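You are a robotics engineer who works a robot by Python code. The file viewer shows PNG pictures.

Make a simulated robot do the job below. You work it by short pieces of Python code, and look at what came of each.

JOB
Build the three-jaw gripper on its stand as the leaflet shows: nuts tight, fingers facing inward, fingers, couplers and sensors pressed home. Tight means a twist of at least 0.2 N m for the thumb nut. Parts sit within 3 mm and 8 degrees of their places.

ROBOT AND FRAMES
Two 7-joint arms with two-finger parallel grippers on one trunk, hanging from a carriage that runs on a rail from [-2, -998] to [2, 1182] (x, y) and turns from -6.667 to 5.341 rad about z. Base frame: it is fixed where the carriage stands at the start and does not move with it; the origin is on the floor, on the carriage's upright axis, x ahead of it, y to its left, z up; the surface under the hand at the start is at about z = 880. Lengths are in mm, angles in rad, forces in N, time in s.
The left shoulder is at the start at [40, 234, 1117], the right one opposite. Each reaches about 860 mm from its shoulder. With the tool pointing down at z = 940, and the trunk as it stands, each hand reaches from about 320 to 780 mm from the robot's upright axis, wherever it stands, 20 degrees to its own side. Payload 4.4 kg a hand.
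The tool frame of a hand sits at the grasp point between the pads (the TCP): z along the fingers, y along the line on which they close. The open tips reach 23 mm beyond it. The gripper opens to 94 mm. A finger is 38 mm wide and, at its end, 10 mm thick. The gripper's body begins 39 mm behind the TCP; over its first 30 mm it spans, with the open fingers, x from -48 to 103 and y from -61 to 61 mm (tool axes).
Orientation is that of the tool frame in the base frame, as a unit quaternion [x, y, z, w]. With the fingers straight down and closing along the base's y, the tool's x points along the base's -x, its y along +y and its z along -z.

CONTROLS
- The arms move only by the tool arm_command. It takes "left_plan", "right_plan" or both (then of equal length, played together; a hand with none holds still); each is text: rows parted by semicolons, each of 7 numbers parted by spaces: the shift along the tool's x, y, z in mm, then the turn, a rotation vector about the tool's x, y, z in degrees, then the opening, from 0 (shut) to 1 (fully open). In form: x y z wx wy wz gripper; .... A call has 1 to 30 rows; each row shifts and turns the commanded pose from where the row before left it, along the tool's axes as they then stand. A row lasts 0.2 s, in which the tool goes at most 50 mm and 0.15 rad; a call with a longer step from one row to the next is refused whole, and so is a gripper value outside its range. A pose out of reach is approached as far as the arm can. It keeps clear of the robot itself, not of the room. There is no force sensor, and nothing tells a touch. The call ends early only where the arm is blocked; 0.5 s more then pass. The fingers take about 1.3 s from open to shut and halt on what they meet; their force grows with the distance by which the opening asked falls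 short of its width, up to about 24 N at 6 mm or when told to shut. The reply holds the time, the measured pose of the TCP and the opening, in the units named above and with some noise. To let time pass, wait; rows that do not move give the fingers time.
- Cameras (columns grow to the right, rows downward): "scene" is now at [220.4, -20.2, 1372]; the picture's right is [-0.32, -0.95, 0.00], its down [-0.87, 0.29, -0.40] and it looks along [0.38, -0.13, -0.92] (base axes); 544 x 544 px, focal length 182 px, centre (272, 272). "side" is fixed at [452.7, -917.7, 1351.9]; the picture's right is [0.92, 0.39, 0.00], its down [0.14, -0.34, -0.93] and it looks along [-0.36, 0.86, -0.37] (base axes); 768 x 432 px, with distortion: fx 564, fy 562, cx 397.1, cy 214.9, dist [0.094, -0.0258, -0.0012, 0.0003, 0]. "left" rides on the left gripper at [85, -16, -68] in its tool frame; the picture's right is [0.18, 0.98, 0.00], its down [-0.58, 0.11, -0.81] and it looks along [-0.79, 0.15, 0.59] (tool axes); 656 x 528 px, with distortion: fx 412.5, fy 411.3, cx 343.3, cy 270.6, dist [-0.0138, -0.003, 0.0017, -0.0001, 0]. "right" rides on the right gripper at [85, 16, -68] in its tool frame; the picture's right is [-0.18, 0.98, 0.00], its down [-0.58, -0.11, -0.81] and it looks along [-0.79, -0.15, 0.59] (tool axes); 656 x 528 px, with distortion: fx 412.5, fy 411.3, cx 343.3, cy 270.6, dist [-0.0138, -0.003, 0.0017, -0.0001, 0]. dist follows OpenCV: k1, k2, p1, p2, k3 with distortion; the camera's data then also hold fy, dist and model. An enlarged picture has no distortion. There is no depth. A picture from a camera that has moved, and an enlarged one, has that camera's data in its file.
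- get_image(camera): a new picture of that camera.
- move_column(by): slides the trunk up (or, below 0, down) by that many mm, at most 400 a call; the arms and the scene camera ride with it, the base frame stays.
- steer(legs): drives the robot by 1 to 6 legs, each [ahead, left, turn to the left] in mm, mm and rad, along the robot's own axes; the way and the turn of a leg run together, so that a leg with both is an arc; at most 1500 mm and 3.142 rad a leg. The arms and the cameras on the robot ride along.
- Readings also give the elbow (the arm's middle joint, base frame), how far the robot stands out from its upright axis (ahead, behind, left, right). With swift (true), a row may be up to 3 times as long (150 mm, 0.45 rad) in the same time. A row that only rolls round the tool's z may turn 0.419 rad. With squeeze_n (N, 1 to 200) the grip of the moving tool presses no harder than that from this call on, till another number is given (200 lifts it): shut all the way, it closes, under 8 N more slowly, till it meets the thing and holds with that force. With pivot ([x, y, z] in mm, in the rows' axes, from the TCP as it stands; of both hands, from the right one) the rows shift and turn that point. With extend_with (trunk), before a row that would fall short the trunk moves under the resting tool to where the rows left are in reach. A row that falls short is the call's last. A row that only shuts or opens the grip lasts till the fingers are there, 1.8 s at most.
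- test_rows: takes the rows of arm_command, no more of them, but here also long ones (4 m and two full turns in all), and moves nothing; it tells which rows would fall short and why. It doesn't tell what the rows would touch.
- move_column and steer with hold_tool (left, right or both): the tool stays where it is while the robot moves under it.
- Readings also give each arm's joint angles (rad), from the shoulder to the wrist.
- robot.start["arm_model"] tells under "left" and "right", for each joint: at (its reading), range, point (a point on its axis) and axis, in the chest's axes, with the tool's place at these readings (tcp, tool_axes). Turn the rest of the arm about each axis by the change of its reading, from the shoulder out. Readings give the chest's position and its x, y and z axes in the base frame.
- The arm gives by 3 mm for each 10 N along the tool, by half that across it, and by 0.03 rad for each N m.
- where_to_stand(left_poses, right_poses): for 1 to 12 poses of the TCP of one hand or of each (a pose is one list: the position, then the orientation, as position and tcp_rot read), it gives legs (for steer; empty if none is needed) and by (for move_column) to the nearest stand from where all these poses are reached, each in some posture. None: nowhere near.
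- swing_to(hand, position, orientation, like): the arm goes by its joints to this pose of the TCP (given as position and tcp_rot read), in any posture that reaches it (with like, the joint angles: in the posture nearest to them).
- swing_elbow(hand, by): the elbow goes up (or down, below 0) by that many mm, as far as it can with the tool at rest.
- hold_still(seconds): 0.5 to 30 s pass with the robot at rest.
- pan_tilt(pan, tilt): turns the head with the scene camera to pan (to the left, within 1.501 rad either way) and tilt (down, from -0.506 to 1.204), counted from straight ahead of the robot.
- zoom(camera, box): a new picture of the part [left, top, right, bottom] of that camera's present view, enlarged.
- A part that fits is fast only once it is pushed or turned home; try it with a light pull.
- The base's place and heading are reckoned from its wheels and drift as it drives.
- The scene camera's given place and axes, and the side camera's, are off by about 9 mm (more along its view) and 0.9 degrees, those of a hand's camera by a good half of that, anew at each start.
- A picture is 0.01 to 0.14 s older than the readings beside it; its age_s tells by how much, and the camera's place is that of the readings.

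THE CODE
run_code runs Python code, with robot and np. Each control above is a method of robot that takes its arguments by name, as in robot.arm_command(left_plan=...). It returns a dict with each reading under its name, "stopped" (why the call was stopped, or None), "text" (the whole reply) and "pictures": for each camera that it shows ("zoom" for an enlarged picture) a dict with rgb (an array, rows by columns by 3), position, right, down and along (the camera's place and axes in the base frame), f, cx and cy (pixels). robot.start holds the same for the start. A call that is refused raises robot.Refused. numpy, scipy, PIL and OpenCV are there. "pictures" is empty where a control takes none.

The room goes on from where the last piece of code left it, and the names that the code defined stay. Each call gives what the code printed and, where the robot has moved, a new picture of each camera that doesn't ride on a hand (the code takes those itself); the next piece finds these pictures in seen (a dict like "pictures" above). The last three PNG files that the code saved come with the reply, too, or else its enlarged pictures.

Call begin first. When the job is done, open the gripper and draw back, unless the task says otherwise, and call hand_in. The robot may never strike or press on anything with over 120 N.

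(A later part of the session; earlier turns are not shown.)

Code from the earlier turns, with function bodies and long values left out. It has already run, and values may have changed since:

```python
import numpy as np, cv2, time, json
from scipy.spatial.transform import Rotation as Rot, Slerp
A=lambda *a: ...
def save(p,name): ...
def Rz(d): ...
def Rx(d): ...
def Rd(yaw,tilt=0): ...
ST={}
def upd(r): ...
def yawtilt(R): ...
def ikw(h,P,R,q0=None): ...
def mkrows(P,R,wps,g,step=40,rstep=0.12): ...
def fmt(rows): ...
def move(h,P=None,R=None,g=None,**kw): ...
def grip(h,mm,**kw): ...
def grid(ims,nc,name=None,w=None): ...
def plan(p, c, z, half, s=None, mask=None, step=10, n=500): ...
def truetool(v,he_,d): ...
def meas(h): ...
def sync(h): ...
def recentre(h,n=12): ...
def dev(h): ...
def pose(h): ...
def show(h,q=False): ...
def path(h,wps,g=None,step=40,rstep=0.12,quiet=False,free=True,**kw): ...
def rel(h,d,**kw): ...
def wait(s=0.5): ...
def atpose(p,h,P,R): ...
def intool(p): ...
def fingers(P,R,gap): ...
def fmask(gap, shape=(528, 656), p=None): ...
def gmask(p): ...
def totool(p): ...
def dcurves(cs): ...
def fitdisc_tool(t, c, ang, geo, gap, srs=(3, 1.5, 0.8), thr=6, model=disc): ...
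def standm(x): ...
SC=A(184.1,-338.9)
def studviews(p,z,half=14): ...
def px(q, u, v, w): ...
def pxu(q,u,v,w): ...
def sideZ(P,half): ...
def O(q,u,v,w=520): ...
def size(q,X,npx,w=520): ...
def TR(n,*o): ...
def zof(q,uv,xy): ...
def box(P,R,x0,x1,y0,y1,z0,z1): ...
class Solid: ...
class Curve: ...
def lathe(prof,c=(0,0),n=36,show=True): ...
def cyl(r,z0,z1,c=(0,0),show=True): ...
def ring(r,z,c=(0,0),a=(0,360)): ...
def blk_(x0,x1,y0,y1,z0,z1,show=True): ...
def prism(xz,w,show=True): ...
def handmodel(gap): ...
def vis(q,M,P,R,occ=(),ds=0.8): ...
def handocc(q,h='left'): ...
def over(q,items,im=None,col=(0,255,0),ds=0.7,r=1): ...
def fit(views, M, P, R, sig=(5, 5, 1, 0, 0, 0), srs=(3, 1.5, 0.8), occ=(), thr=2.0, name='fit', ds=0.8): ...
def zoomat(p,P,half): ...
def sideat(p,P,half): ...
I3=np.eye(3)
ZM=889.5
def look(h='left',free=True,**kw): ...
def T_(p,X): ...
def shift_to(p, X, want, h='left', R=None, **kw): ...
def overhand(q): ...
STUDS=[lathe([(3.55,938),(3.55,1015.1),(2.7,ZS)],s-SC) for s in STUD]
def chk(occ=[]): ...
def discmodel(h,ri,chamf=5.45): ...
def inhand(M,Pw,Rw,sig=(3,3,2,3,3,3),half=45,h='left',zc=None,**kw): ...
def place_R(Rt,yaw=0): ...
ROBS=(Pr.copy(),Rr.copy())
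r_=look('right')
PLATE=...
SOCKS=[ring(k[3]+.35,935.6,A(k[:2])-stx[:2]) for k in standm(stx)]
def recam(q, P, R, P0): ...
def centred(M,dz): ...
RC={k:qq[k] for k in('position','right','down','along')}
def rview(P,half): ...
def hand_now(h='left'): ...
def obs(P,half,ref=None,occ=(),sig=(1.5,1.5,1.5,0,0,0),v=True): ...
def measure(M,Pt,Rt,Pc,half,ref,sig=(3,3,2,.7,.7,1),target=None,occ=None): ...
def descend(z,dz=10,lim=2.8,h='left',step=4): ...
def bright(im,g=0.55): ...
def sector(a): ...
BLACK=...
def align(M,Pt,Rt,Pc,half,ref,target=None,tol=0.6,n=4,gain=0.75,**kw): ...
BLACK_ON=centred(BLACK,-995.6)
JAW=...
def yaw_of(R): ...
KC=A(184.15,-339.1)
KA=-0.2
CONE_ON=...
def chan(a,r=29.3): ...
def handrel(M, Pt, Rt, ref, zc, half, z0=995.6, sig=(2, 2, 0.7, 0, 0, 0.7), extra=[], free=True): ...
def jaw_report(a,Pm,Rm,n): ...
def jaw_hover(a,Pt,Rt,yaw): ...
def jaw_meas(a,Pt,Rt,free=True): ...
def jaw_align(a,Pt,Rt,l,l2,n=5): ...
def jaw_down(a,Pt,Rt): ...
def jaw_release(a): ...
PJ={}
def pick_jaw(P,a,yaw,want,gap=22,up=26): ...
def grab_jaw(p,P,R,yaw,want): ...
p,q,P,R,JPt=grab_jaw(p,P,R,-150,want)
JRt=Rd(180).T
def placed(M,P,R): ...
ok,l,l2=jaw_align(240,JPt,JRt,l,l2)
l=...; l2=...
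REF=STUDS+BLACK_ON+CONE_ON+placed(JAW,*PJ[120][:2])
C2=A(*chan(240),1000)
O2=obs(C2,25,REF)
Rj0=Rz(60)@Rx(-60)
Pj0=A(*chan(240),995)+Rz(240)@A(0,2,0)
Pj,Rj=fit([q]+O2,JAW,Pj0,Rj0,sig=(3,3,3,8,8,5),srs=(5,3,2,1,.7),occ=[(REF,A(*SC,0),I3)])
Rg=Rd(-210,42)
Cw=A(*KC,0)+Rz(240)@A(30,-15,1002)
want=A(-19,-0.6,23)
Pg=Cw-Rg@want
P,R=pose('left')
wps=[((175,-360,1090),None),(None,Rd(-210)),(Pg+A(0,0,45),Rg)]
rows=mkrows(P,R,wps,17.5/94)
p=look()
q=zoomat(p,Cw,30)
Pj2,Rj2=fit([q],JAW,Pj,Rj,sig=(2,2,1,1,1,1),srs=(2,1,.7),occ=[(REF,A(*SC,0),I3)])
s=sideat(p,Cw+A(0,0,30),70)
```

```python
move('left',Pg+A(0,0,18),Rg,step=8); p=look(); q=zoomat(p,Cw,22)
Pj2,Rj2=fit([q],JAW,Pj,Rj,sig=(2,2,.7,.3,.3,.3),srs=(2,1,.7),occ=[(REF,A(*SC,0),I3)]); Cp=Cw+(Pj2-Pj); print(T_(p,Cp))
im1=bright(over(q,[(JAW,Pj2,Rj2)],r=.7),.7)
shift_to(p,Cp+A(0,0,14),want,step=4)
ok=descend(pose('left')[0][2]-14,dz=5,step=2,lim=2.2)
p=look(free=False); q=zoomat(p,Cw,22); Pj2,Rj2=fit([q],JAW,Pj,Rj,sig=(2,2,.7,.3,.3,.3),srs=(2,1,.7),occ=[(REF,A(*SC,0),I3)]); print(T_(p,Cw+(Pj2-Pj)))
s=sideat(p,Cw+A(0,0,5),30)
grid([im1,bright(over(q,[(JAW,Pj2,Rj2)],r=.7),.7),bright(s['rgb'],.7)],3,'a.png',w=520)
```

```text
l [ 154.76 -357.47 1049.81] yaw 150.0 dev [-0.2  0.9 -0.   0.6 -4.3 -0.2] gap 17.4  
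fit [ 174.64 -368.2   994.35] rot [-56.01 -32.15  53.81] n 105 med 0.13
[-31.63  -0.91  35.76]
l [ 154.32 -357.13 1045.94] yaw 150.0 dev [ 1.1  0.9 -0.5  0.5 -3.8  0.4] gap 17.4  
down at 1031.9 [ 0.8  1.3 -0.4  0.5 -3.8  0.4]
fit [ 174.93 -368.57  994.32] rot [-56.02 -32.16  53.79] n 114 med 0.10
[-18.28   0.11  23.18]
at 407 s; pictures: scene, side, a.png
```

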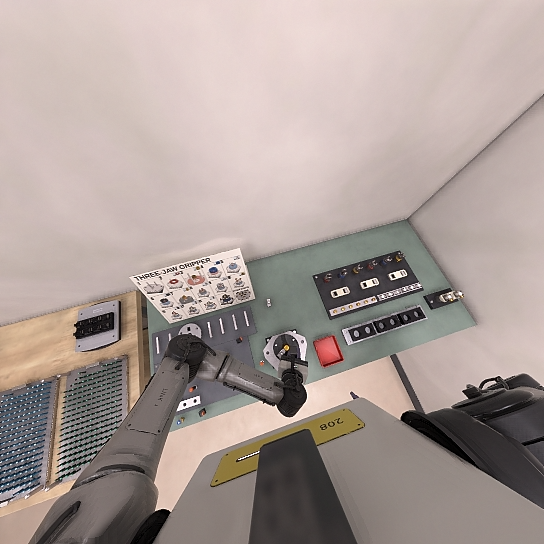

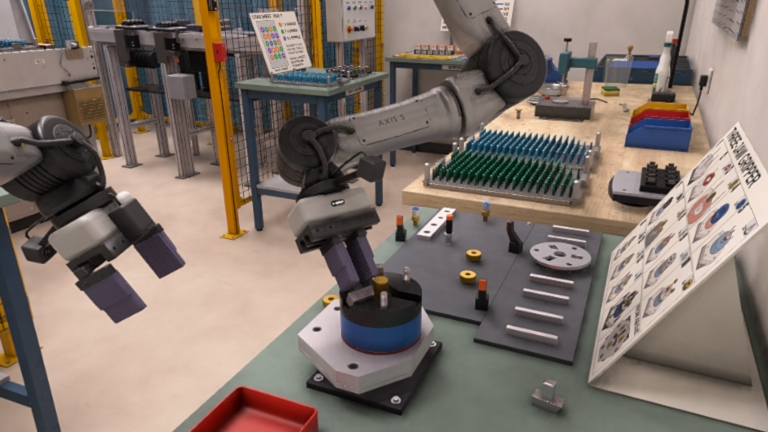

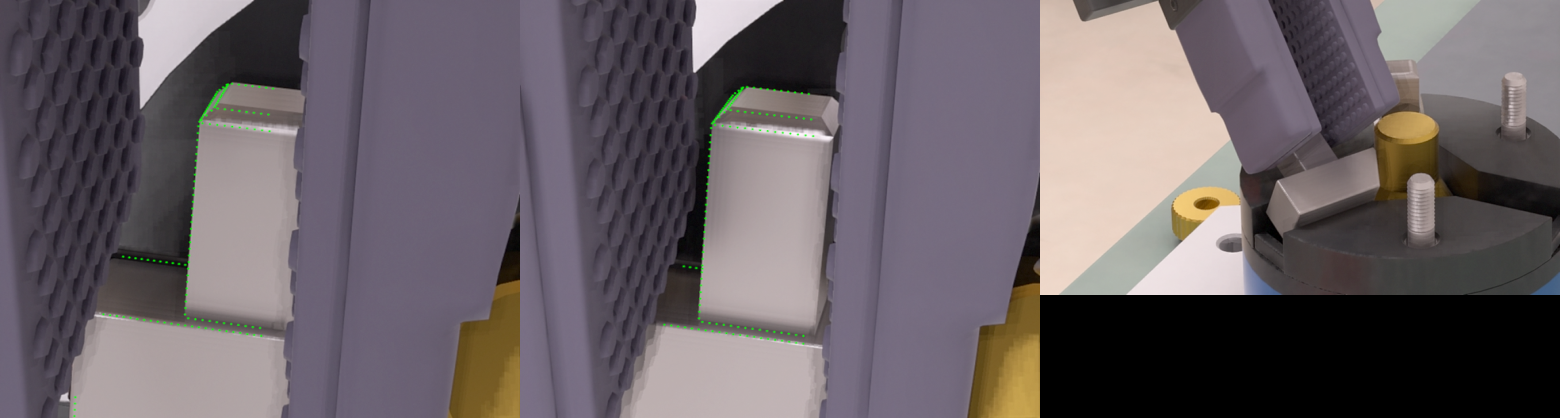

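```python
P,R=p['tool']; XPt=T_(p,Pj2); XRt=R.T@Rj2
grip('left',0,squeeze_n=200); rel('left',(0,0,15),step=4,free=False); rel('left',(0,0,30),step=10)
p=look(); P,R=p['tool']; q=zoomat(p,P+R@XPt+A(0,0,8),28); s=sideat(p,P+R@XPt+A(0,0,8),30)
Pj3,Rj3=fit([q,s],JAW,P+R@XPt,R@XRt,sig=(2,2,2,3,3,3),srs=(3,2,1,.7)); print(T_(p,Pj3),XPt,np.degrees(Rot.from_matrix(Rj3@(R@XRt).T).as_rotvec()))
grid([bright(over(o,[(JAW,Pj3,Rj3)],r=.7),.7) for o in(q,s)],2,'a.png',w=520)
```

```text
gap 11.1
l [ 154.32 -357.13 1046.94] yaw 150.0 dev [-0.1  0.4 -0.5  0.5 -3.8  0.4] gap 11.1  
l [ 154.32 -357.13 1076.94] yaw 150.0 dev [ 1.4  1.2  0.1  0.5 -3.8  0.4] gap 11.1  
fit [ 176.05 -367.59 1038.5 ] rot [-56.48 -32.61  53.33] n 283 med 0.20
[-7.53 -1.18 44.49] [-7.39  0.1  43.55] [-0.05 -0.71 -0.24]
at 410 s; pictures: scene, side, a.png
```

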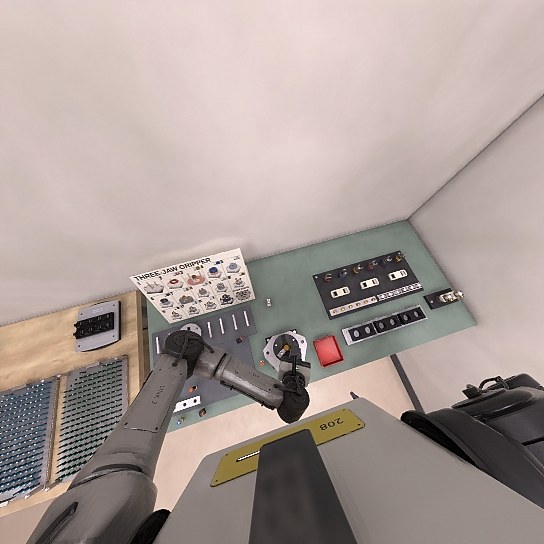

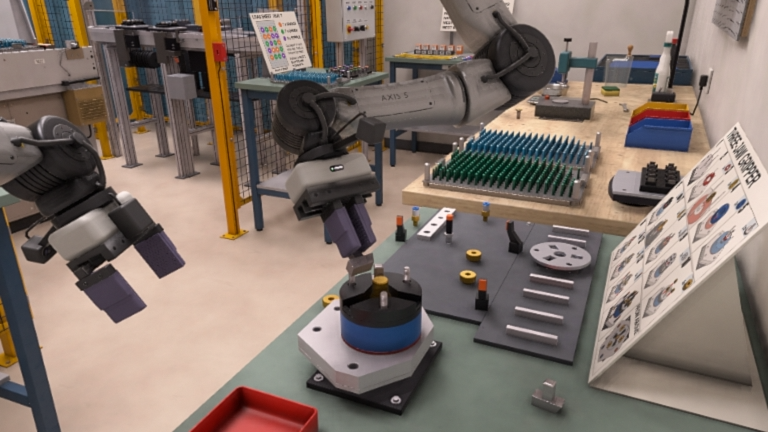

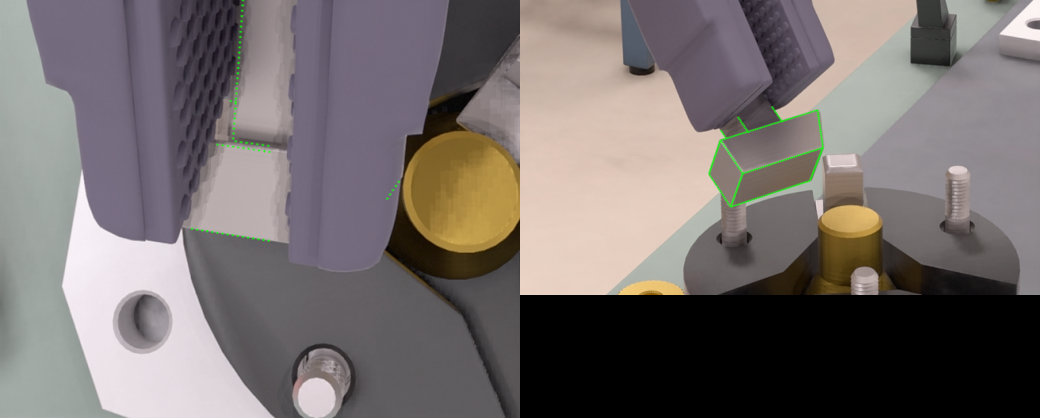

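```python
XPt=A(-7.45,-0.6,44.0); XRt=p['tool'][1].T@Rj3
Rg=Rz(210)@XRt.T; print(yawtilt(Rg)); T0=A(165,-115,ZM); Pg=T0-Rg@XPt; print(Pg)
path('left',[((160,-300,1095),None),((165,-200,1080),Rd(-135,10)),(Pg+A(0,0,110),Rg)],step=30); look()
move('left',Pg+A(0,0,12),Rg,step=15); p=look(); P,R=p['tool']; q=zoomat(p,P+R@XPt+A(0,0,8),28); s=sideat(p,P+R@XPt+A(0,0,20),35)
Pj3,Rj3=fit([q,s],JAW,P+R@XPt,R@XRt,sig=(2,2,2,3,3,3),srs=(3,2,1,.7))
grid([bright(over(o,[(JAW,Pj3,Rj3)],r=.7),.7) for o in(q,s)],2,'a.png',w=520)
```

```text
(np.float64(-59.75322243022808), array([ 0.17, -0.3 , -0.94]))
[154.41 -95.34 928.14]
l [ 154.41  -95.34 1038.14] yaw -59.8 dev [-0.5  1.4  0.5 -5.3  0.3  2.3] gap 11.1  
l [154.41 -95.34 940.14] yaw -59.8 dev [-1.1  0.7 -1.4 -6.9  0.8 -0.7] gap 11.1  
fit [ 165.2  -113.91  900.59] rot [  -0.14   -0.33 -150.12] n 339 med 0.17
at 419 s; pictures: scene, side, a.png
```

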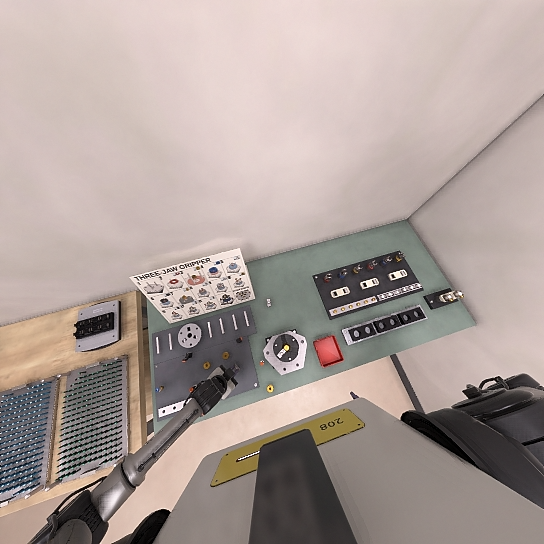

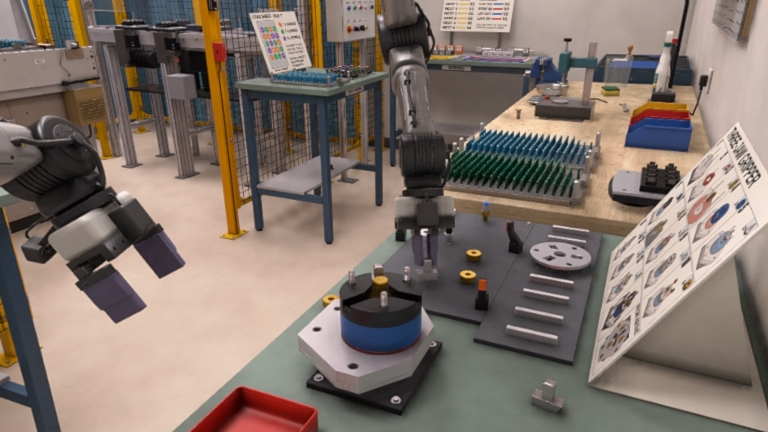

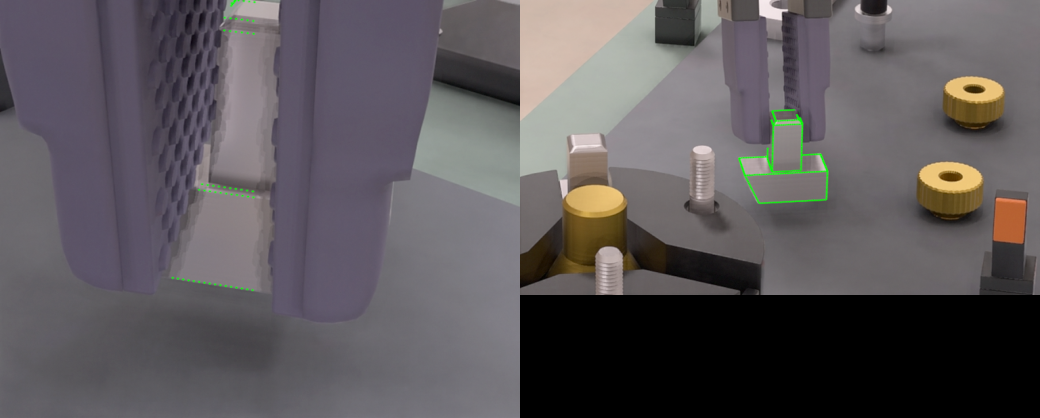

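```python
descend(pose('left')[0][2]-12,dz=4,step=2,lim=2)
grip('left',24); rel('left',(0,0,50),step=15,quiet=True)
move('left',(165,-115,985),Rd(-150))
want=A(-4,-0.5,42)
p,q,P,R=pick_jaw((165.2,-114,ZM),210,-150,want,gap=24); im1=over(q,[(JAW,P,R)])
p,q,P,R,JPt=grab_jaw(p,P,R,-150,want); JRt=Rd(0).T; print(JPt)
grid([im1,over(q,[(JAW,P,R)])],2,'a.png',w=400)
```

```text
down at 927.3 [ 0.9  0.4  0.5 -2.4  1.7 -0.8]
gap 24.3
l [ 165. -115.  985.] yaw -150.0 dev [ 0.4  0.1 -0.8  1.9  0.5 -1.6] gap 24.3  
l [ 168.91 -112.43  957.5 ] yaw -150.0 dev [-0.6 -0.2 -0.5  1.4  2.4 -1.6] gap 24.3  
fit [ 165.21 -114.22  889.59] rot [  -0.     -0.   -149.93] n 360 med 0.12
[-2.54 -0.62 67.56]
l [ 169.19 -112.46  931.66] yaw -149.9 dev [ 1.2  2.  -0.7  1.4  2.5 -2.8] gap 24.3  
fit [ 165.63 -113.98  889.63] rot [  -0.     -0.   -150.14] n 713 med 0.09
in tool [-4.74 -0.27 42.14]
gap 11.5
l [ 169.88 -112.    956.73] yaw -149.9 dev [-0.1  0.4 -0.9  1.1  0.4 -2.7] gap 11.5  
fit [ 165.51 -114.12  914.66] rot [   0.14   -0.11 -150.16] n 269 med 0.11
in tool [-4.51 -0.81 41.83]
[-4.67 -0.65 42.05]
at 432 s; pictures: scene, side, a.png
```

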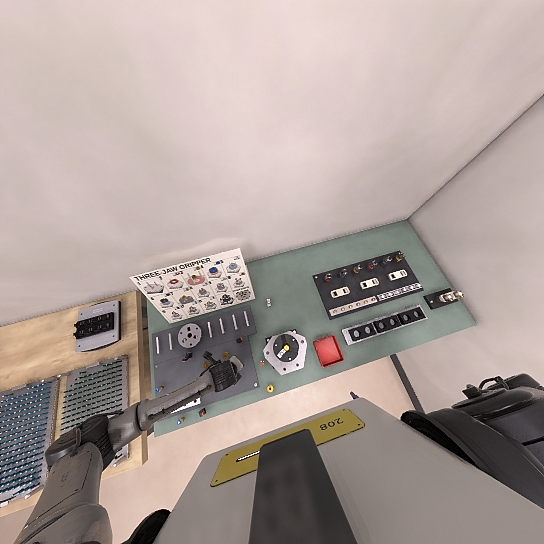

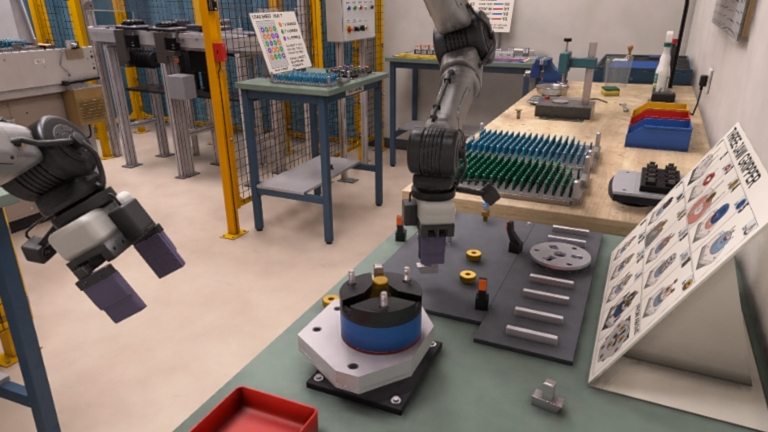

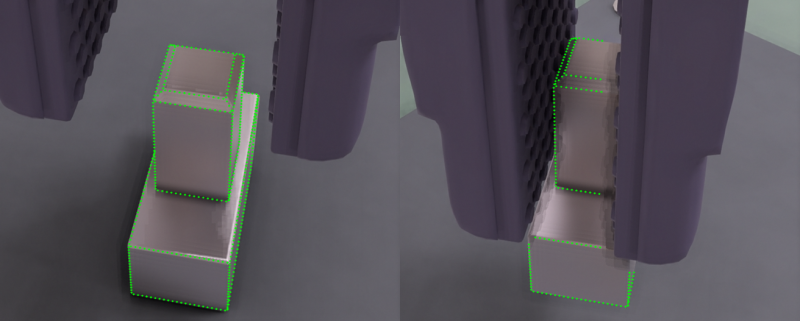

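```python
RC0={k:v.copy() for k,v in RC.items()}; RP0=r_['tool']
def rreg(ref,zc=975,half=70,occ=[]):
    global r_,RC
    r_=look('right'); P,R=r_['tool']; dR=R@RP0[1].T
    RC=dict(position=P+dR@(RC0['position']-RP0[0]),right=dR@RC0['right'],down=dR@RC0['down'],along=dR@RC0['along'])
    q=rview((*SC,zc),half); q['hand']=hand_now(); S0=A(*SC,970)
    Pq,Rq=fit([q],centred(ref,970),S0,I3,sig=(3,3,3,.3,.3,.3),srs=(4,2,1.2,.8),occ=occ+[r_['hand']],ds=1.2,name='rreg')
    qq=recam(q,Pq,Rq,S0); RC={k:qq[k] for k in('position','right','down','along')}; return qq
move('right',*ROBS); FULL=STUDS+PLATE+SOCKS+[cyl(52,935.6,973.6)]+BLACK_ON[:4]
qq=rreg(FULL)
def jaw_meas(a,Pt,Rt,free=True):
    Pm,Rm,qc,q=handrel(JAW,Pt,Rt,BLACK_ON[:3],(*chan(a,35),995),28,free=free,extra=[(REF[:3]+REF[10:],A(*SC,0),I3)]); Pm=Pm+A(*(KC-SC),0); Rm=Rz(KA)@Rm; l=jaw_report(a,Pm,Rm,'hand'); l[2]=Pm[2]
    Po,Ro,O2=measure(JAW,Pt,Rt,(*chan(a),1005),25,REF,sig=(2,2,1,.3,.3,.5),target=chan(a)); l2=jaw_report(a,Po,Ro,'outside'); l2[2]=Po[2]
    qc.pop('hand')
    grid([bright(over(qc,[(JAW,Pm-A(*(KC-SC),0),Rz(-KA)@Rm),(BLACK_ON[:3],(*SC,0),I3)],r=.6),.7)]+[bright(over(o,[(JAW,Po,Ro)],r=.6),.7) for o in O2],3,'a.png',w=520)
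    return l,l2
jaw_hover(0,JPt,JRt,-180); l,l2=jaw_meas(0,JPt,JRt)
```

```text
r [   6.59 -363.23 1031.61] yaw 20.0 dev [-0.4  3.3 -0.7 -0.6  6.  -1.4] gap 94.0  
rreg [ 185.64 -338.46  968.76] rot [ 0.09  0.04 -0.01] n 1385 med 0.18
l [ 218.12 -339.87 1080.  ] yaw 179.8 dev [ 0.6  1.2  0.2  2.   2.  -0.5] gap 11.5  
l [ 218.12 -339.87 1042.05] yaw 179.8 dev [ 1.1  2.  -1.3  0.   2.  -0.5] gap 11.5  
hand r 30.28 lateral 0.44 z 999.2 yaw err 0.01
offset [-0.5   0.43] z 998.0 rot [  0.18   0.03 179.78] by readings [0.9  1.96] 998.7
outside r 28.80 lateral 0.42 z 998.0 yaw err -0.02
at 440 s; pictures: scene, side, a.png
```

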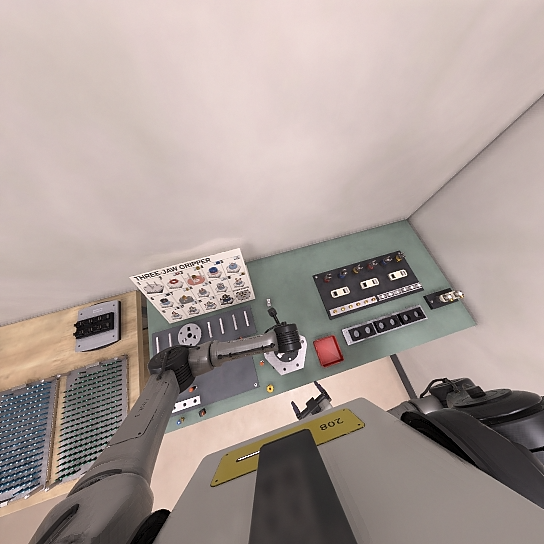

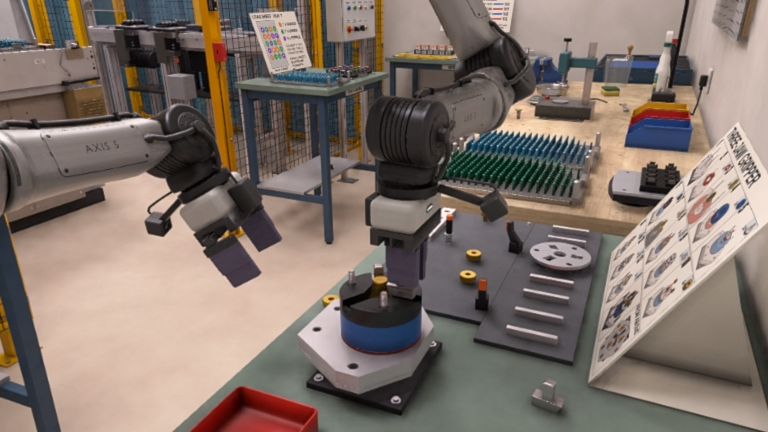

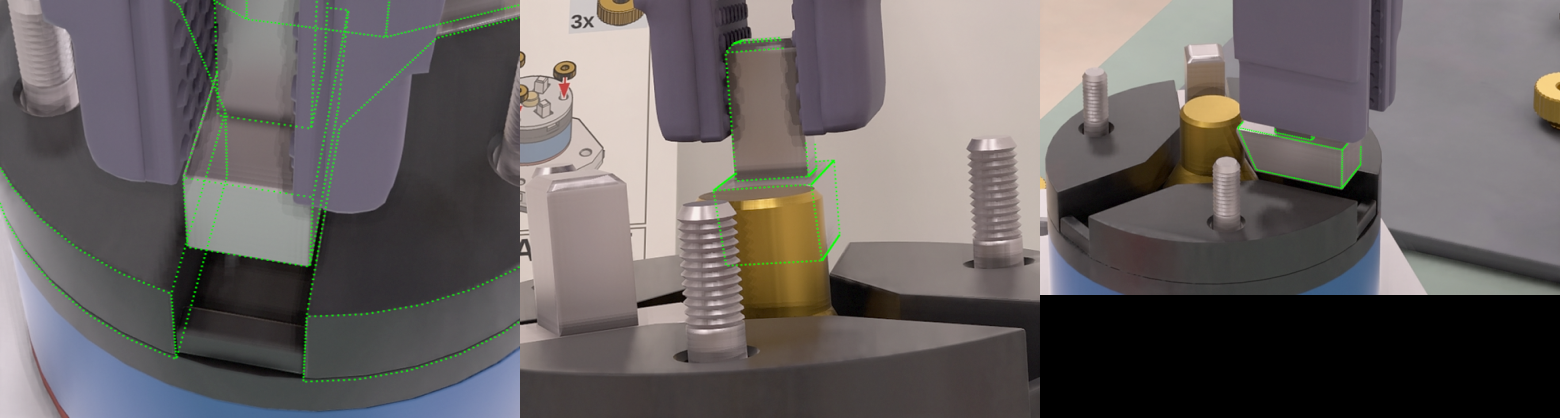

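```python
def jaw_in(a,Pt,Rt,l):
    z=l[2]
    rel('left',Rz(a)@A(0,-0.7*l[1],0)+A(0,0,993-z),step=1.5,free=False); l,l2=jaw_meas(a,Pt,Rt,free=False)
    for k in range(4):
        if l[2]<995.2: break
        s=-1 if l[1]>0 else 1
        print('caught; shifting',s); rel('left',(0,0,2),free=False,quiet=True); rel('left',Rz(a)@A(0,s*0.6,0),free=False,quiet=True); rel('left',(0,0,-2),step=1,free=False); l,l2=jaw_meas(a,Pt,Rt,free=False)
    if l[2]<995.2:
        descend(pose('left')[0][2]-(l[2]-981.3),dz=4,step=2,lim=2.5); l,l2=jaw_meas(a,Pt,Rt,free=False)
    return l,l2
l,l2=jaw_in(0,JPt,JRt,l)
```

```text
l [ 218.45 -339.78 1035.17] yaw 179.8 dev [ 0.5  0.3  3.5 -0.5  3.6 -0.9] gap 11.5  
hand r 30.55 lateral -0.50 z 997.2 yaw err -0.05
offset [-0.12 -0.7 ] z 996.2 rot [  0.34   0.03 179.72] by readings [0.71 0.27] 996.7
outside r 29.18 lateral -0.70 z 996.2 yaw err -0.08
caught; shifting 1
l [ 218.45 -339.18 1035.17] yaw 179.8 dev [ 0.7 -0.2  3.5 -2.5  3.6 -0.9] gap 11.5  
hand r 30.72 lateral -0.44 z 997.2 yaw err -0.01
offset [-0.03 -0.64] z 996.2 rot [  0.35   0.2  179.72] by readings [0.81 0.29] 996.7
outside r 29.27 lateral -0.64 z 996.2 yaw err -0.08
caught; shifting 1
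l [ 218.45 -338.58 1035.17] yaw 179.8 dev [ 0.6 -0.7  3.5 -4.5  3.6 -0.9] gap 11.5  
hand r 30.98 lateral -0.35 z 997.6 yaw err 0.07
offset [-0.08 -0.58] z 996.2 rot [  0.34   0.4  179.83] by readings [0.71 0.49] 996.7
outside r 29.23 lateral -0.58 z 996.2 yaw err 0.03
caught; shifting 1
l [ 218.45 -337.98 1035.17] yaw 179.8 dev [ 1.4 -0.2  0.3 -0.5  1.6  1.1] gap 11.5  
hand r 30.46 lateral 0.97 z 994.2 yaw err -0.02
offset [-0.39  0.75] z 993.0 rot [  0.17  -0.02 179.84] by readings [1.5  1.66] 993.5
outside r 28.91 lateral 0.75 z 993.0 yaw err 0.04
contact at cmd 1022.2 [ 0.7 -0.7  3.4 -0.6  2.9  0.5]
hand r 31.19 lateral 0.73 z 983.6 yaw err -0.08
offset [0.21 0.35] z 982.5 rot [  0.35  -0.2  179.89] by readings [1.31 1.85] 983.6
outside r 29.50 lateral 0.35 z 982.5 yaw err 0.09
at 453 s; pictures: scene, side, a.png
```

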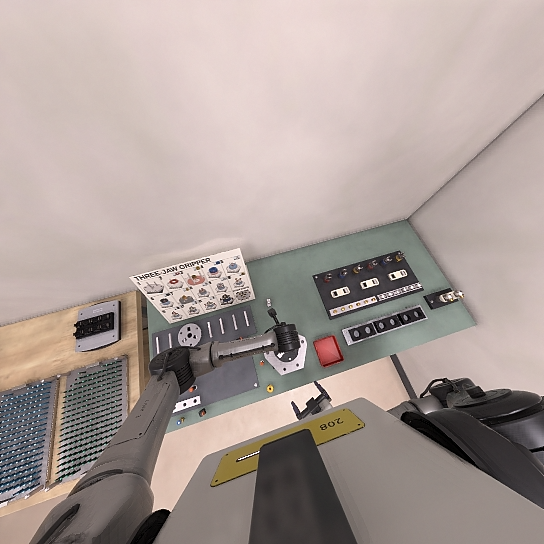

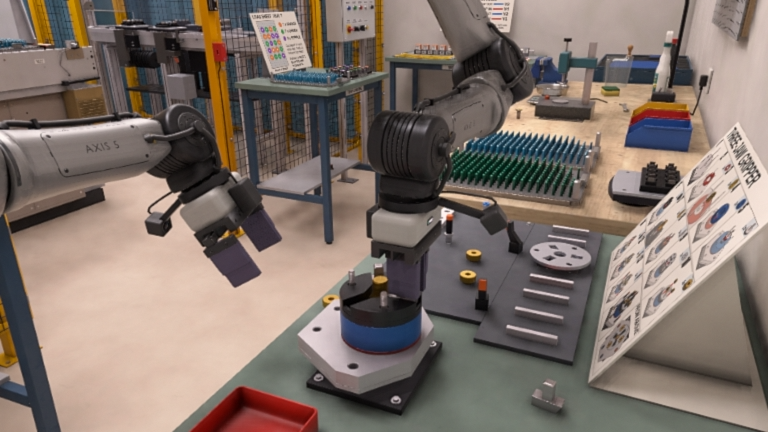

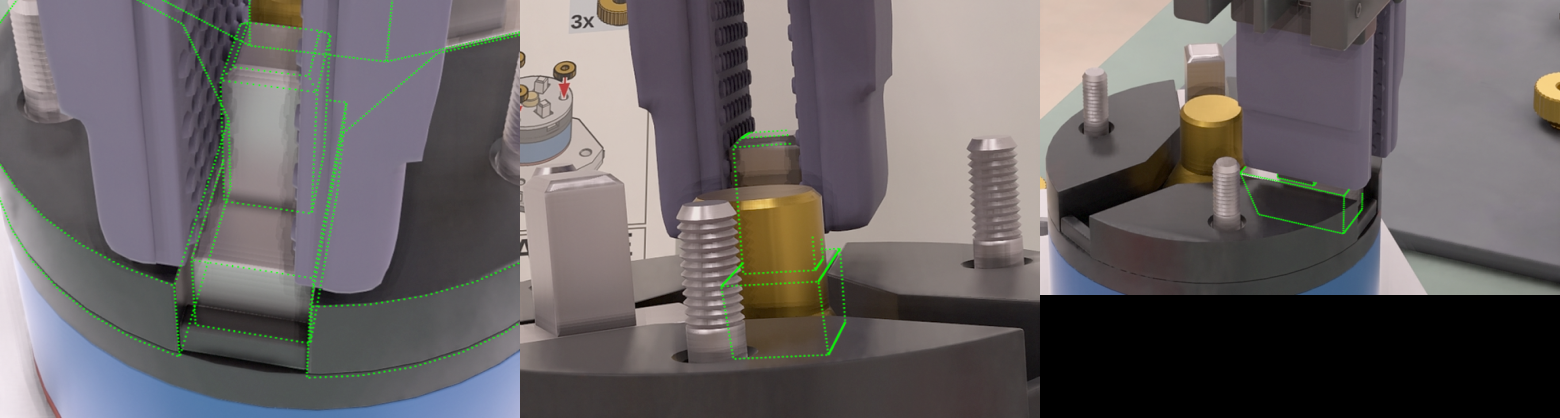

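```python
rel('left',(-0.8,0,2.2),free=False,quiet=True); PJ[0]=jaw_release(0); REF=REF+placed(JAW,*PJ[0][:2]); ims=PJ[0][2]
path('left',[((230,-340,1080),None),((300,-335,1080),Rd(-95)),((385,-330,1040),Rd(-8))],g=24/94)
want=A(-4,-0.5,42)
p,q,P,R=pick_jaw((396.5,-327.5,881),-8,-8,want,gap=24); im1=over(q,[(JAW,P,R)])
grid(ims+[im1],3,'a.png',w=420)
```

```text
gap 20.5
placed r 28.49 lateral 0.93 z 982.2 yaw err 0.04
l [ 385. -330. 1040.] yaw -8.0 dev [ 0.3  2.5 -2.1  4.  -0.3  3.6] gap 24.7  
l [ 392.61 -326.45  949.  ] yaw -8.0 dev [-0.1  3.6 -2.1  0.1  2.   1.6] gap 24.7  
fit [ 396.44 -327.04  881.17] rot [ 0.    0.   -9.35] n 334 med 0.12
[-5.07 -2.68 65.69]
at 465 s; pictures: scene, side, a.png
```

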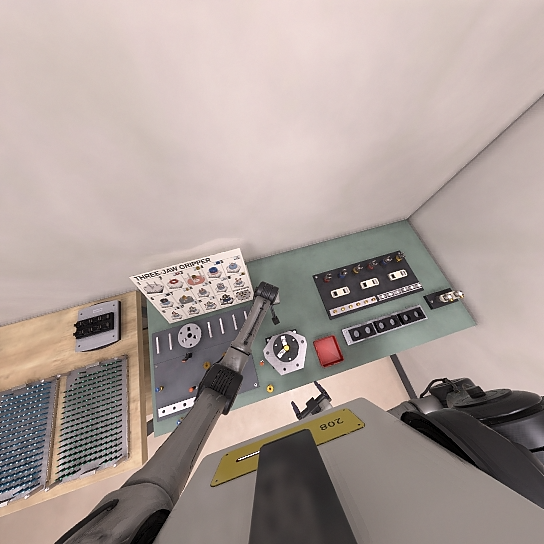

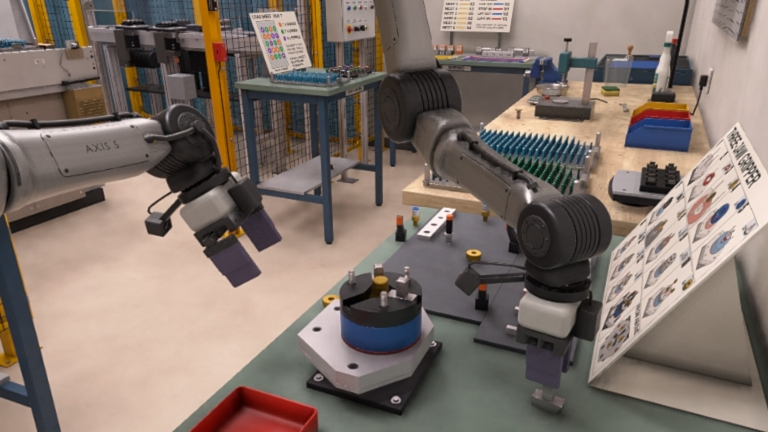

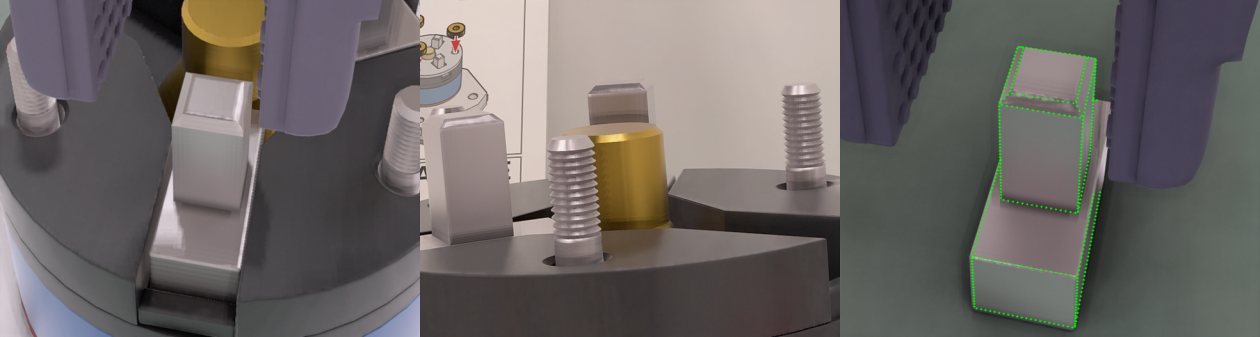

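```python
show('left',True); print(ST['left_elbow'])
p,q,P,R,JPt=grab_jaw(p,P,R,-8,want); JPt[1]=-0.35; print(JPt)
P=pose('left')[0]; move('left',(P[0],P[1],1060)); show('left',True); print(ST['left_elbow'])
Rg=Rd(60+KA); Pg=A(*chan(240),1000)-Rg@JPt
for wps in ([((Pg[0],Pg[1],1080),Rg),(Pg,Rg)],[((300,-340,1080),Rd(-120)),((230,-350,1080),Rd(-210)),((Pg[0],Pg[1],1080),Rg),(Pg,Rg)]):
    print(robot.test_rows(left_plan=fmt(mkrows(*pose('left'),wps,0,step=150,rstep=0.4)))['text'])
save(over(q,[])[::2,::2],'a.png')
```

```text
l [ 392.15 -324.84  947.72] yaw -7.9 dev [-0.3  1.1 -0.9  0.5  0.8  1.3] gap 24.7 [ 0.24 -0.15 -0.69  1.14  0.03 -1.42  0.56] 
[148.9, -122.5, 1189.4]
l [ 392.91 -326.99  924.03] yaw -9.4 dev [ 0.6  1.5 -0.2  1.8 -2.2  5.1] gap 24.7  
fit [ 395.97 -326.71  881.18] rot [ 0.    0.   -9.65] n 701 med 0.12
in tool [-2.54 -0.63 42.36]
gap 11.2
l [ 393.37 -325.96  948.63] yaw -9.2 dev [-1.2 -1.  -0.   2.  -1.5  2.6] gap 11.2  
fit [ 395.24 -328.1   906.23] rot [ 0.17  0.22 -9.27] n 222 med 0.09
in tool [-2.58 -0.72 42.55]
[-2.55 -0.35 42.42]
l [ 392.92 -326.81 1060.  ] yaw -9.2 dev [ 1.9  0.7  0.6  1.8 -2.2  4.3] gap 11.2  
l [ 392.92 -326.81 1060.  ] yaw -9.2 dev [ 1.9  0.7  0.6  1.8 -2.2  4.3] gap 11.2 [ 0.25 -0.12 -0.72  1.51  0.08 -1.78  0.58] 
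[153.4, -109.9, 1188.9]
every row is in reach
every row is in reach
at 470 s; pictures: scene, side, a.png
```

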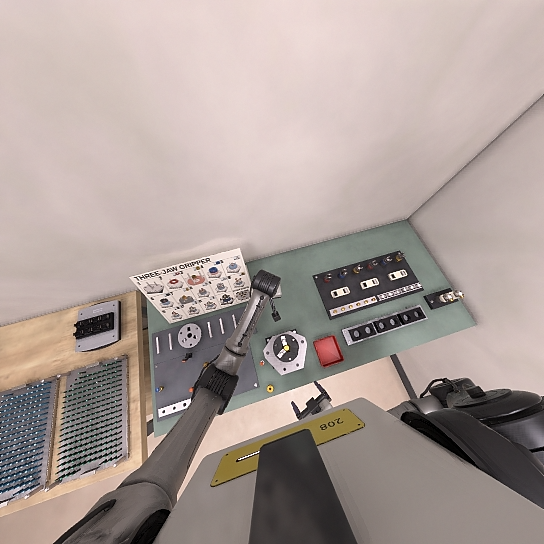

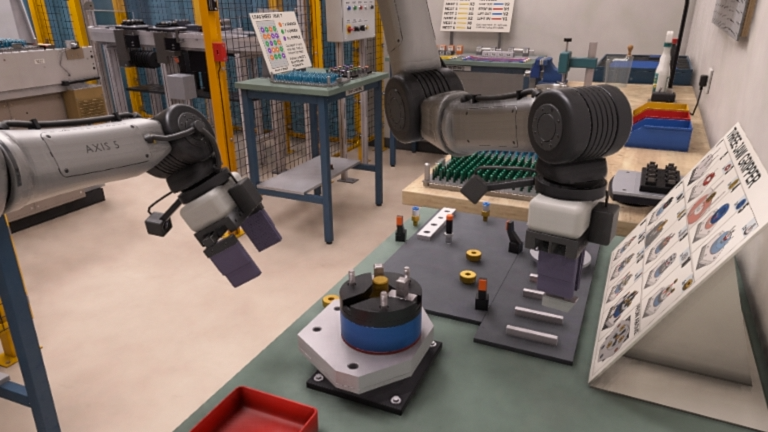

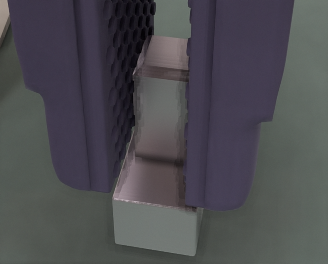

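```python
path('left',[((330,-340,1075),None),((Pg[0],Pg[1],1075),Rg)],step=30); show('left',True); look(); move('left',Pg,Rg,step=12); l,l2=jaw_meas(240,JPt,JRt)
for k in range(3):
    e=A((l[0]+l2[0])/2-29.0,l[1],0)
    if abs(e[1])<0.7 and abs(e[0])<1: break
    rel('left',-0.8*(Rz(240)@e),quiet=True); l,l2=jaw_meas(240,JPt,JRt)
l[1]*=0.3
l,l2=jaw_in(240,JPt,JRt,l)
```

```text
l [ 167.83 -366.45 1075.  ] yaw 59.8 dev [ 1.   1.5  0.8  3.7 -2.5 -0.9] gap 11.2  
l [ 167.83 -366.45 1075.  ] yaw 59.8 dev [ 1.   1.5  0.8  3.7 -2.5 -0.9] gap 11.2 [-0.3  -0.16 -0.92  1.9  -0.35 -1.82  1.83] 
l [ 167.83 -366.45 1042.42] yaw 59.8 dev [-0.8  0.9 -0.3  4.5  0.3 -0.9] gap 11.2  
hand r 29.98 lateral -0.36 z 999.6 yaw err -0.28
offset [0.14 0.89] z 998.5 rot [ 0.22 -0.12 59.75] by readings [-0.73  0.94] 999.9
outside r 28.47 lateral -0.33 z 998.5 yaw err -0.05
l [ 167.12 -365.86 1035.56] yaw 59.8 dev [ 0.6  0.2  1.7  0.8 -3.1 -0.1] gap 11.2  
hand r 30.50 lateral -0.47 z 993.2 yaw err -0.15
offset [-0.19  0.54] z 991.8 rot [-0.01 -0.23 59.72] by readings [0.02 0.83] 994.7
outside r 28.93 lateral -0.44 z 991.8 yaw err -0.08
down at 1023.7 [ 1.2 -1.5  1.7  1.6 -0.4 -0.1]
hand r 30.99 lateral 0.54 z 983.0 yaw err -0.24
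offset [ 0.04 -0.59] z 982.3 rot [ 0.1  -0.2  59.74] by readings [ 0.58 -0.79] 983.0
outside r 29.79 lateral 0.33 z 982.3 yaw err -0.06
at 481 s; pictures: scene, side, a.png
```

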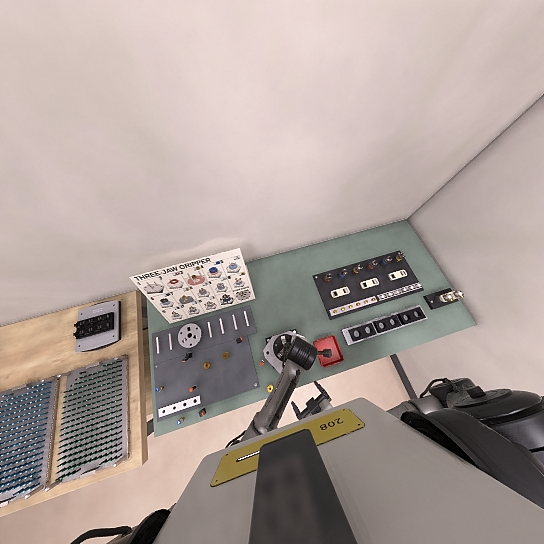

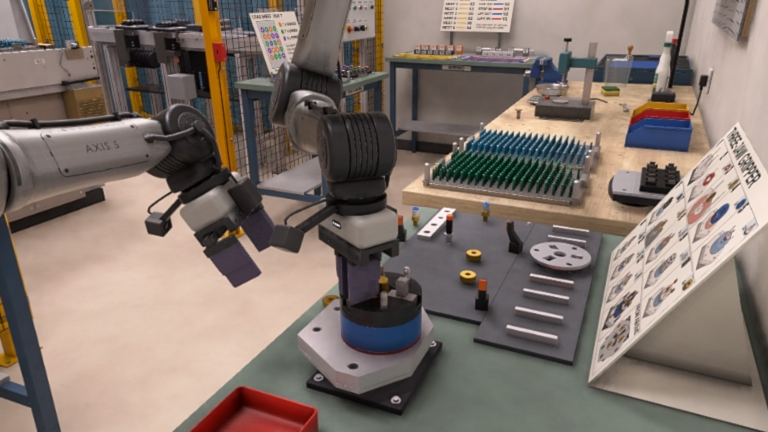

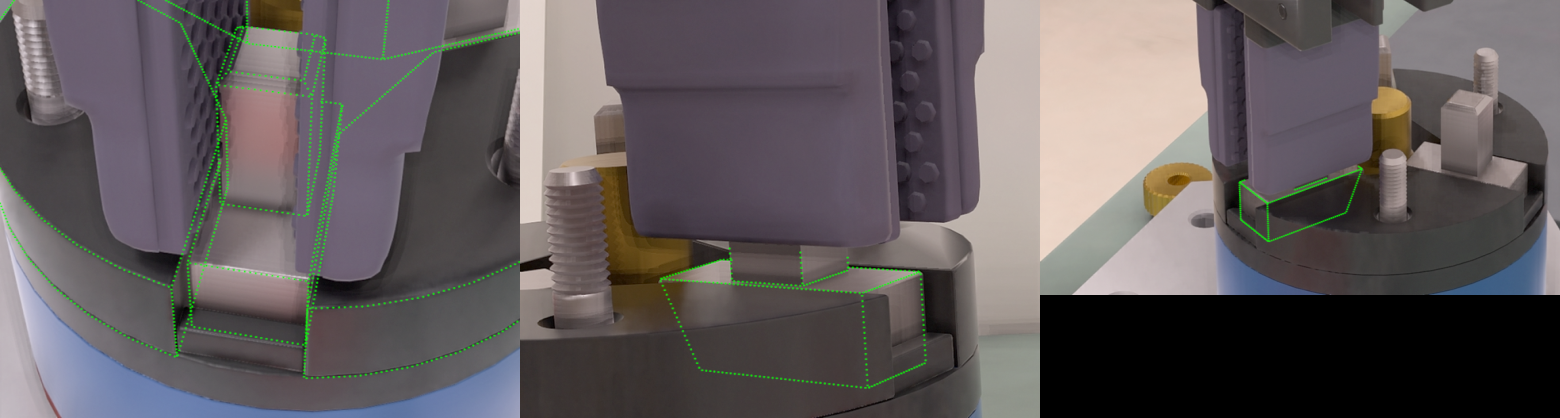

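```python
rel('left',Rz(240)@A(-0.6,0,1),free=False,quiet=True); PJ[240]=jaw_release(240); REF=REF+placed(JAW,*PJ[240][:2])
path('left',[((200,-330,1075),Rd(0)),((230,-250,1075),Rd(-60))],g=1)
r=upd(robot.swing_elbow(hand='left',by=120)); print(r['left_elbow']); look(); show('left',True)
move('left',(184,-305,1075),Rd(-90,35)); p=look(); q=zoomat(p,(*SC,1000),55); show('left',True)
S0=A(*SC,995.6); Pk,Rk=fit([q],BLACK,S0,I3,sig=(2,2,1,0,0,1),occ=[(REF[:3]+REF[10:],A(*SC,0),I3)],thr=1)
for a in(0,120,240):
    Pj,Rj=fit([q],JAW,PJ[a][0],PJ[a][1],sig=(2,2,.5,0,0,1),occ=[(REF[:12],A(*SC,0),I3)],name=None); print(a,Rz(-a)@(Pj-Pk),yaw_of(Rj))
im1=bright(plan(q,SC,1005,56,n=600,step=0),.7)
path('left',[((300,-100,1075),None),((355,90,1000),Rd(-90,35))]); p=look(); q=zoomat(p,(355,59,906),55)
grid([im1,plan(q,(355.2,59),906.2,56,n=600)],2,'a.png')
```

```text
gap 20.4
placed r 29.11 lateral 0.27 z 982.2 yaw err 0.18
l [ 230. -250. 1075.] yaw -60.0 dev [-0.6 -0.3 -0.5 -8.2 -2.2 -0. ] gap 93.9  
[324.0, 54.3, 1312.8]
l [ 230.86 -251.   1075.2 ] yaw -60.0 dev [ 0.6 -0.7  0.1 -3.6 -2.5  1.3] gap 93.9 [ 0.94  0.34 -1.98  2.07  0.73 -1.4   0.89] 
l [ 184. -305. 1075.] yaw -90.0 dev [-1.1  0.2 -0.2 -0.5 -3.6 -2.6] gap 93.9  
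l [ 183.24 -305.08 1074.98] yaw -90.0 dev [-0.5 -0.1 -0.   0.2 -1.7 -1.4] gap 93.9 [ 0.93 -0.13 -2.1   1.72  1.17 -1.85  0.55] 
fit [ 184.19 -339.52  995.24] rot [ 0.    0.   -0.36] n 697 med 0.10
0 [ 28.82   0.5  -12.98] 179.78424841221704
120 [ 27.79   0.24 -12.96] -60.15167547633598
240 [ 29.05   0.16 -12.93] 60.03648615486011
l [ 355.   90. 1000.] yaw -90.0 dev [ 2.4  2.  -0.9 -0.5 -3.6 -2.6] gap 93.9
at 497 s; pictures: scene, side, a.png
```

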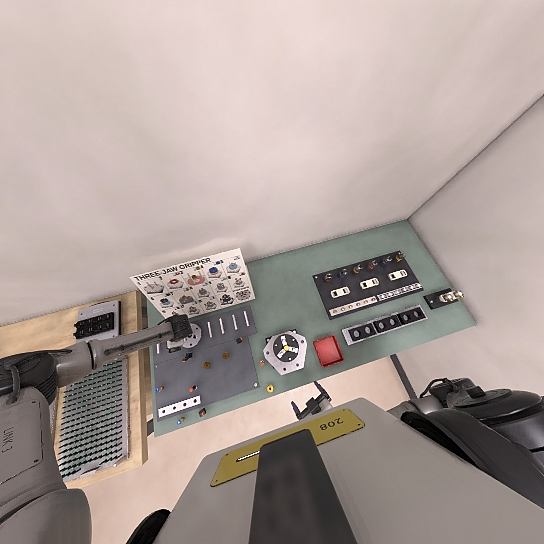

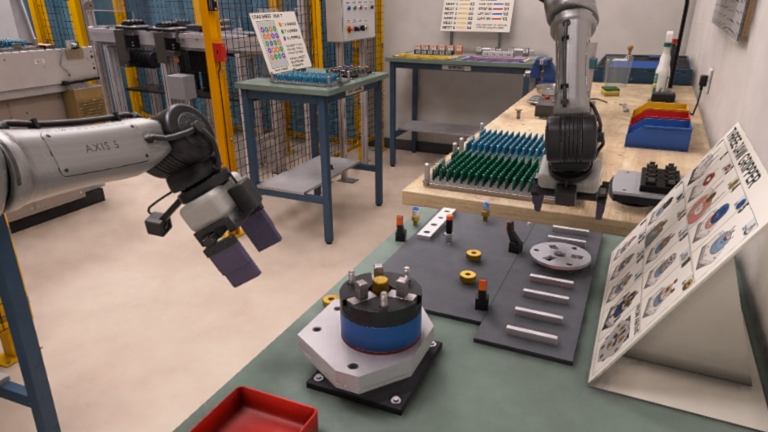

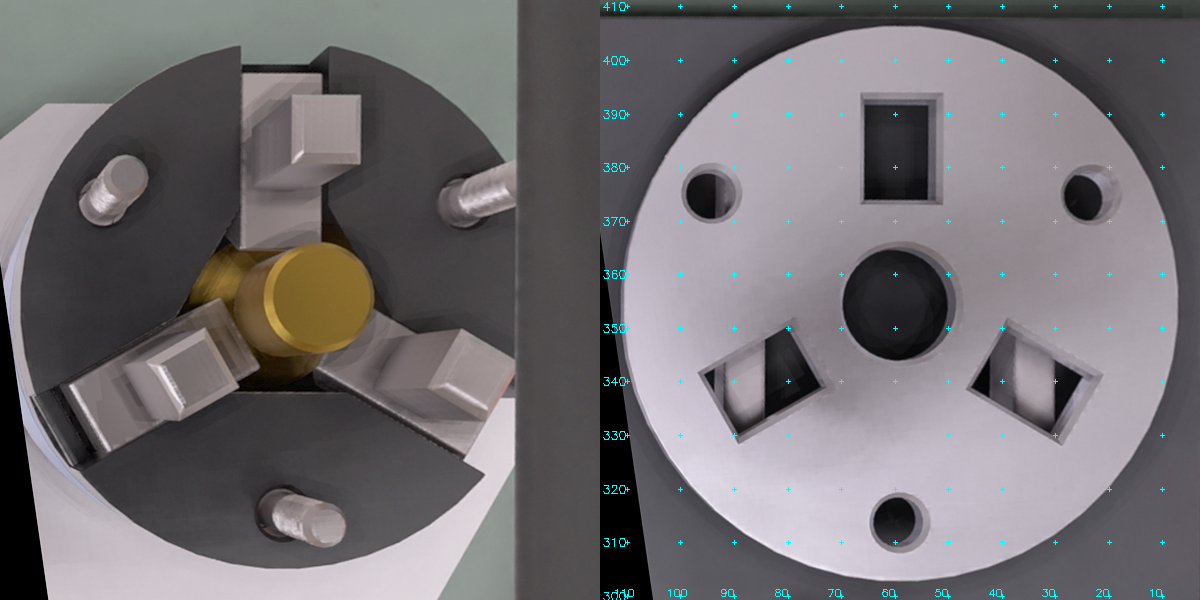

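```python
def window(a): return Curve([Rz(a)@A(x,y,0) for x,y in[(18.5,-7.7),(39.5,-7.7),(39.5,7.7),(18.5,7.7)]])
COVER=discmodel(6.2,11.5,5.55)+[window(a) for a in(0,120,240)]
Pv,Rv=fit([q],COVER,(354.7,59,906.2),I3,sig=(2,2,1,0,0,1))
Rg=Rd(-90,45); CORN=A(-19,-0.5,23); Cw=Pv+A(30.6,0,-6.5)
print(ikw('left',Cw-Rg@CORN,Rg)[0])
move('left',Cw-Rg@CORN+A(0,0,22),Rg,g=49/94,step=15); p=look(); q=zoomat(p,Pv,55); show('left',True)
Pv,Rv=fit([q,p],COVER,Pv,Rv,sig=(2,2,1,0,0,1)); s=sideat(p,Pv+A(0,-20,25),60)
grid([over(q,[(COVER,Pv,Rv)]),overhand(s)],2,'a.png',w=600)
```

```text
fit [354.65  58.8  905.98] rot [ 0.   0.  -0.2] n 817 med 0.09
[ 0.6   0.55 -1.56  1.24  0.41 -1.58 -0.46]
l [385.75  55.97 951.18] yaw -90.0 dev [-1.  -2.1  2.5  1.4  6.8  5.9] gap 59.0  
l [385.74  54.97 952.36] yaw -89.9 dev [-0.  -0.7  0.8  0.4  3.8  3.4] gap 49.1 [ 0.96  0.5  -2.16  1.34  0.81 -1.45 -0.18] 
fit [354.88  59.76 905.81] rot [ 0.    0.   -0.12] n 936 med 0.07
at 499 s; pictures: scene, side, a.png
```

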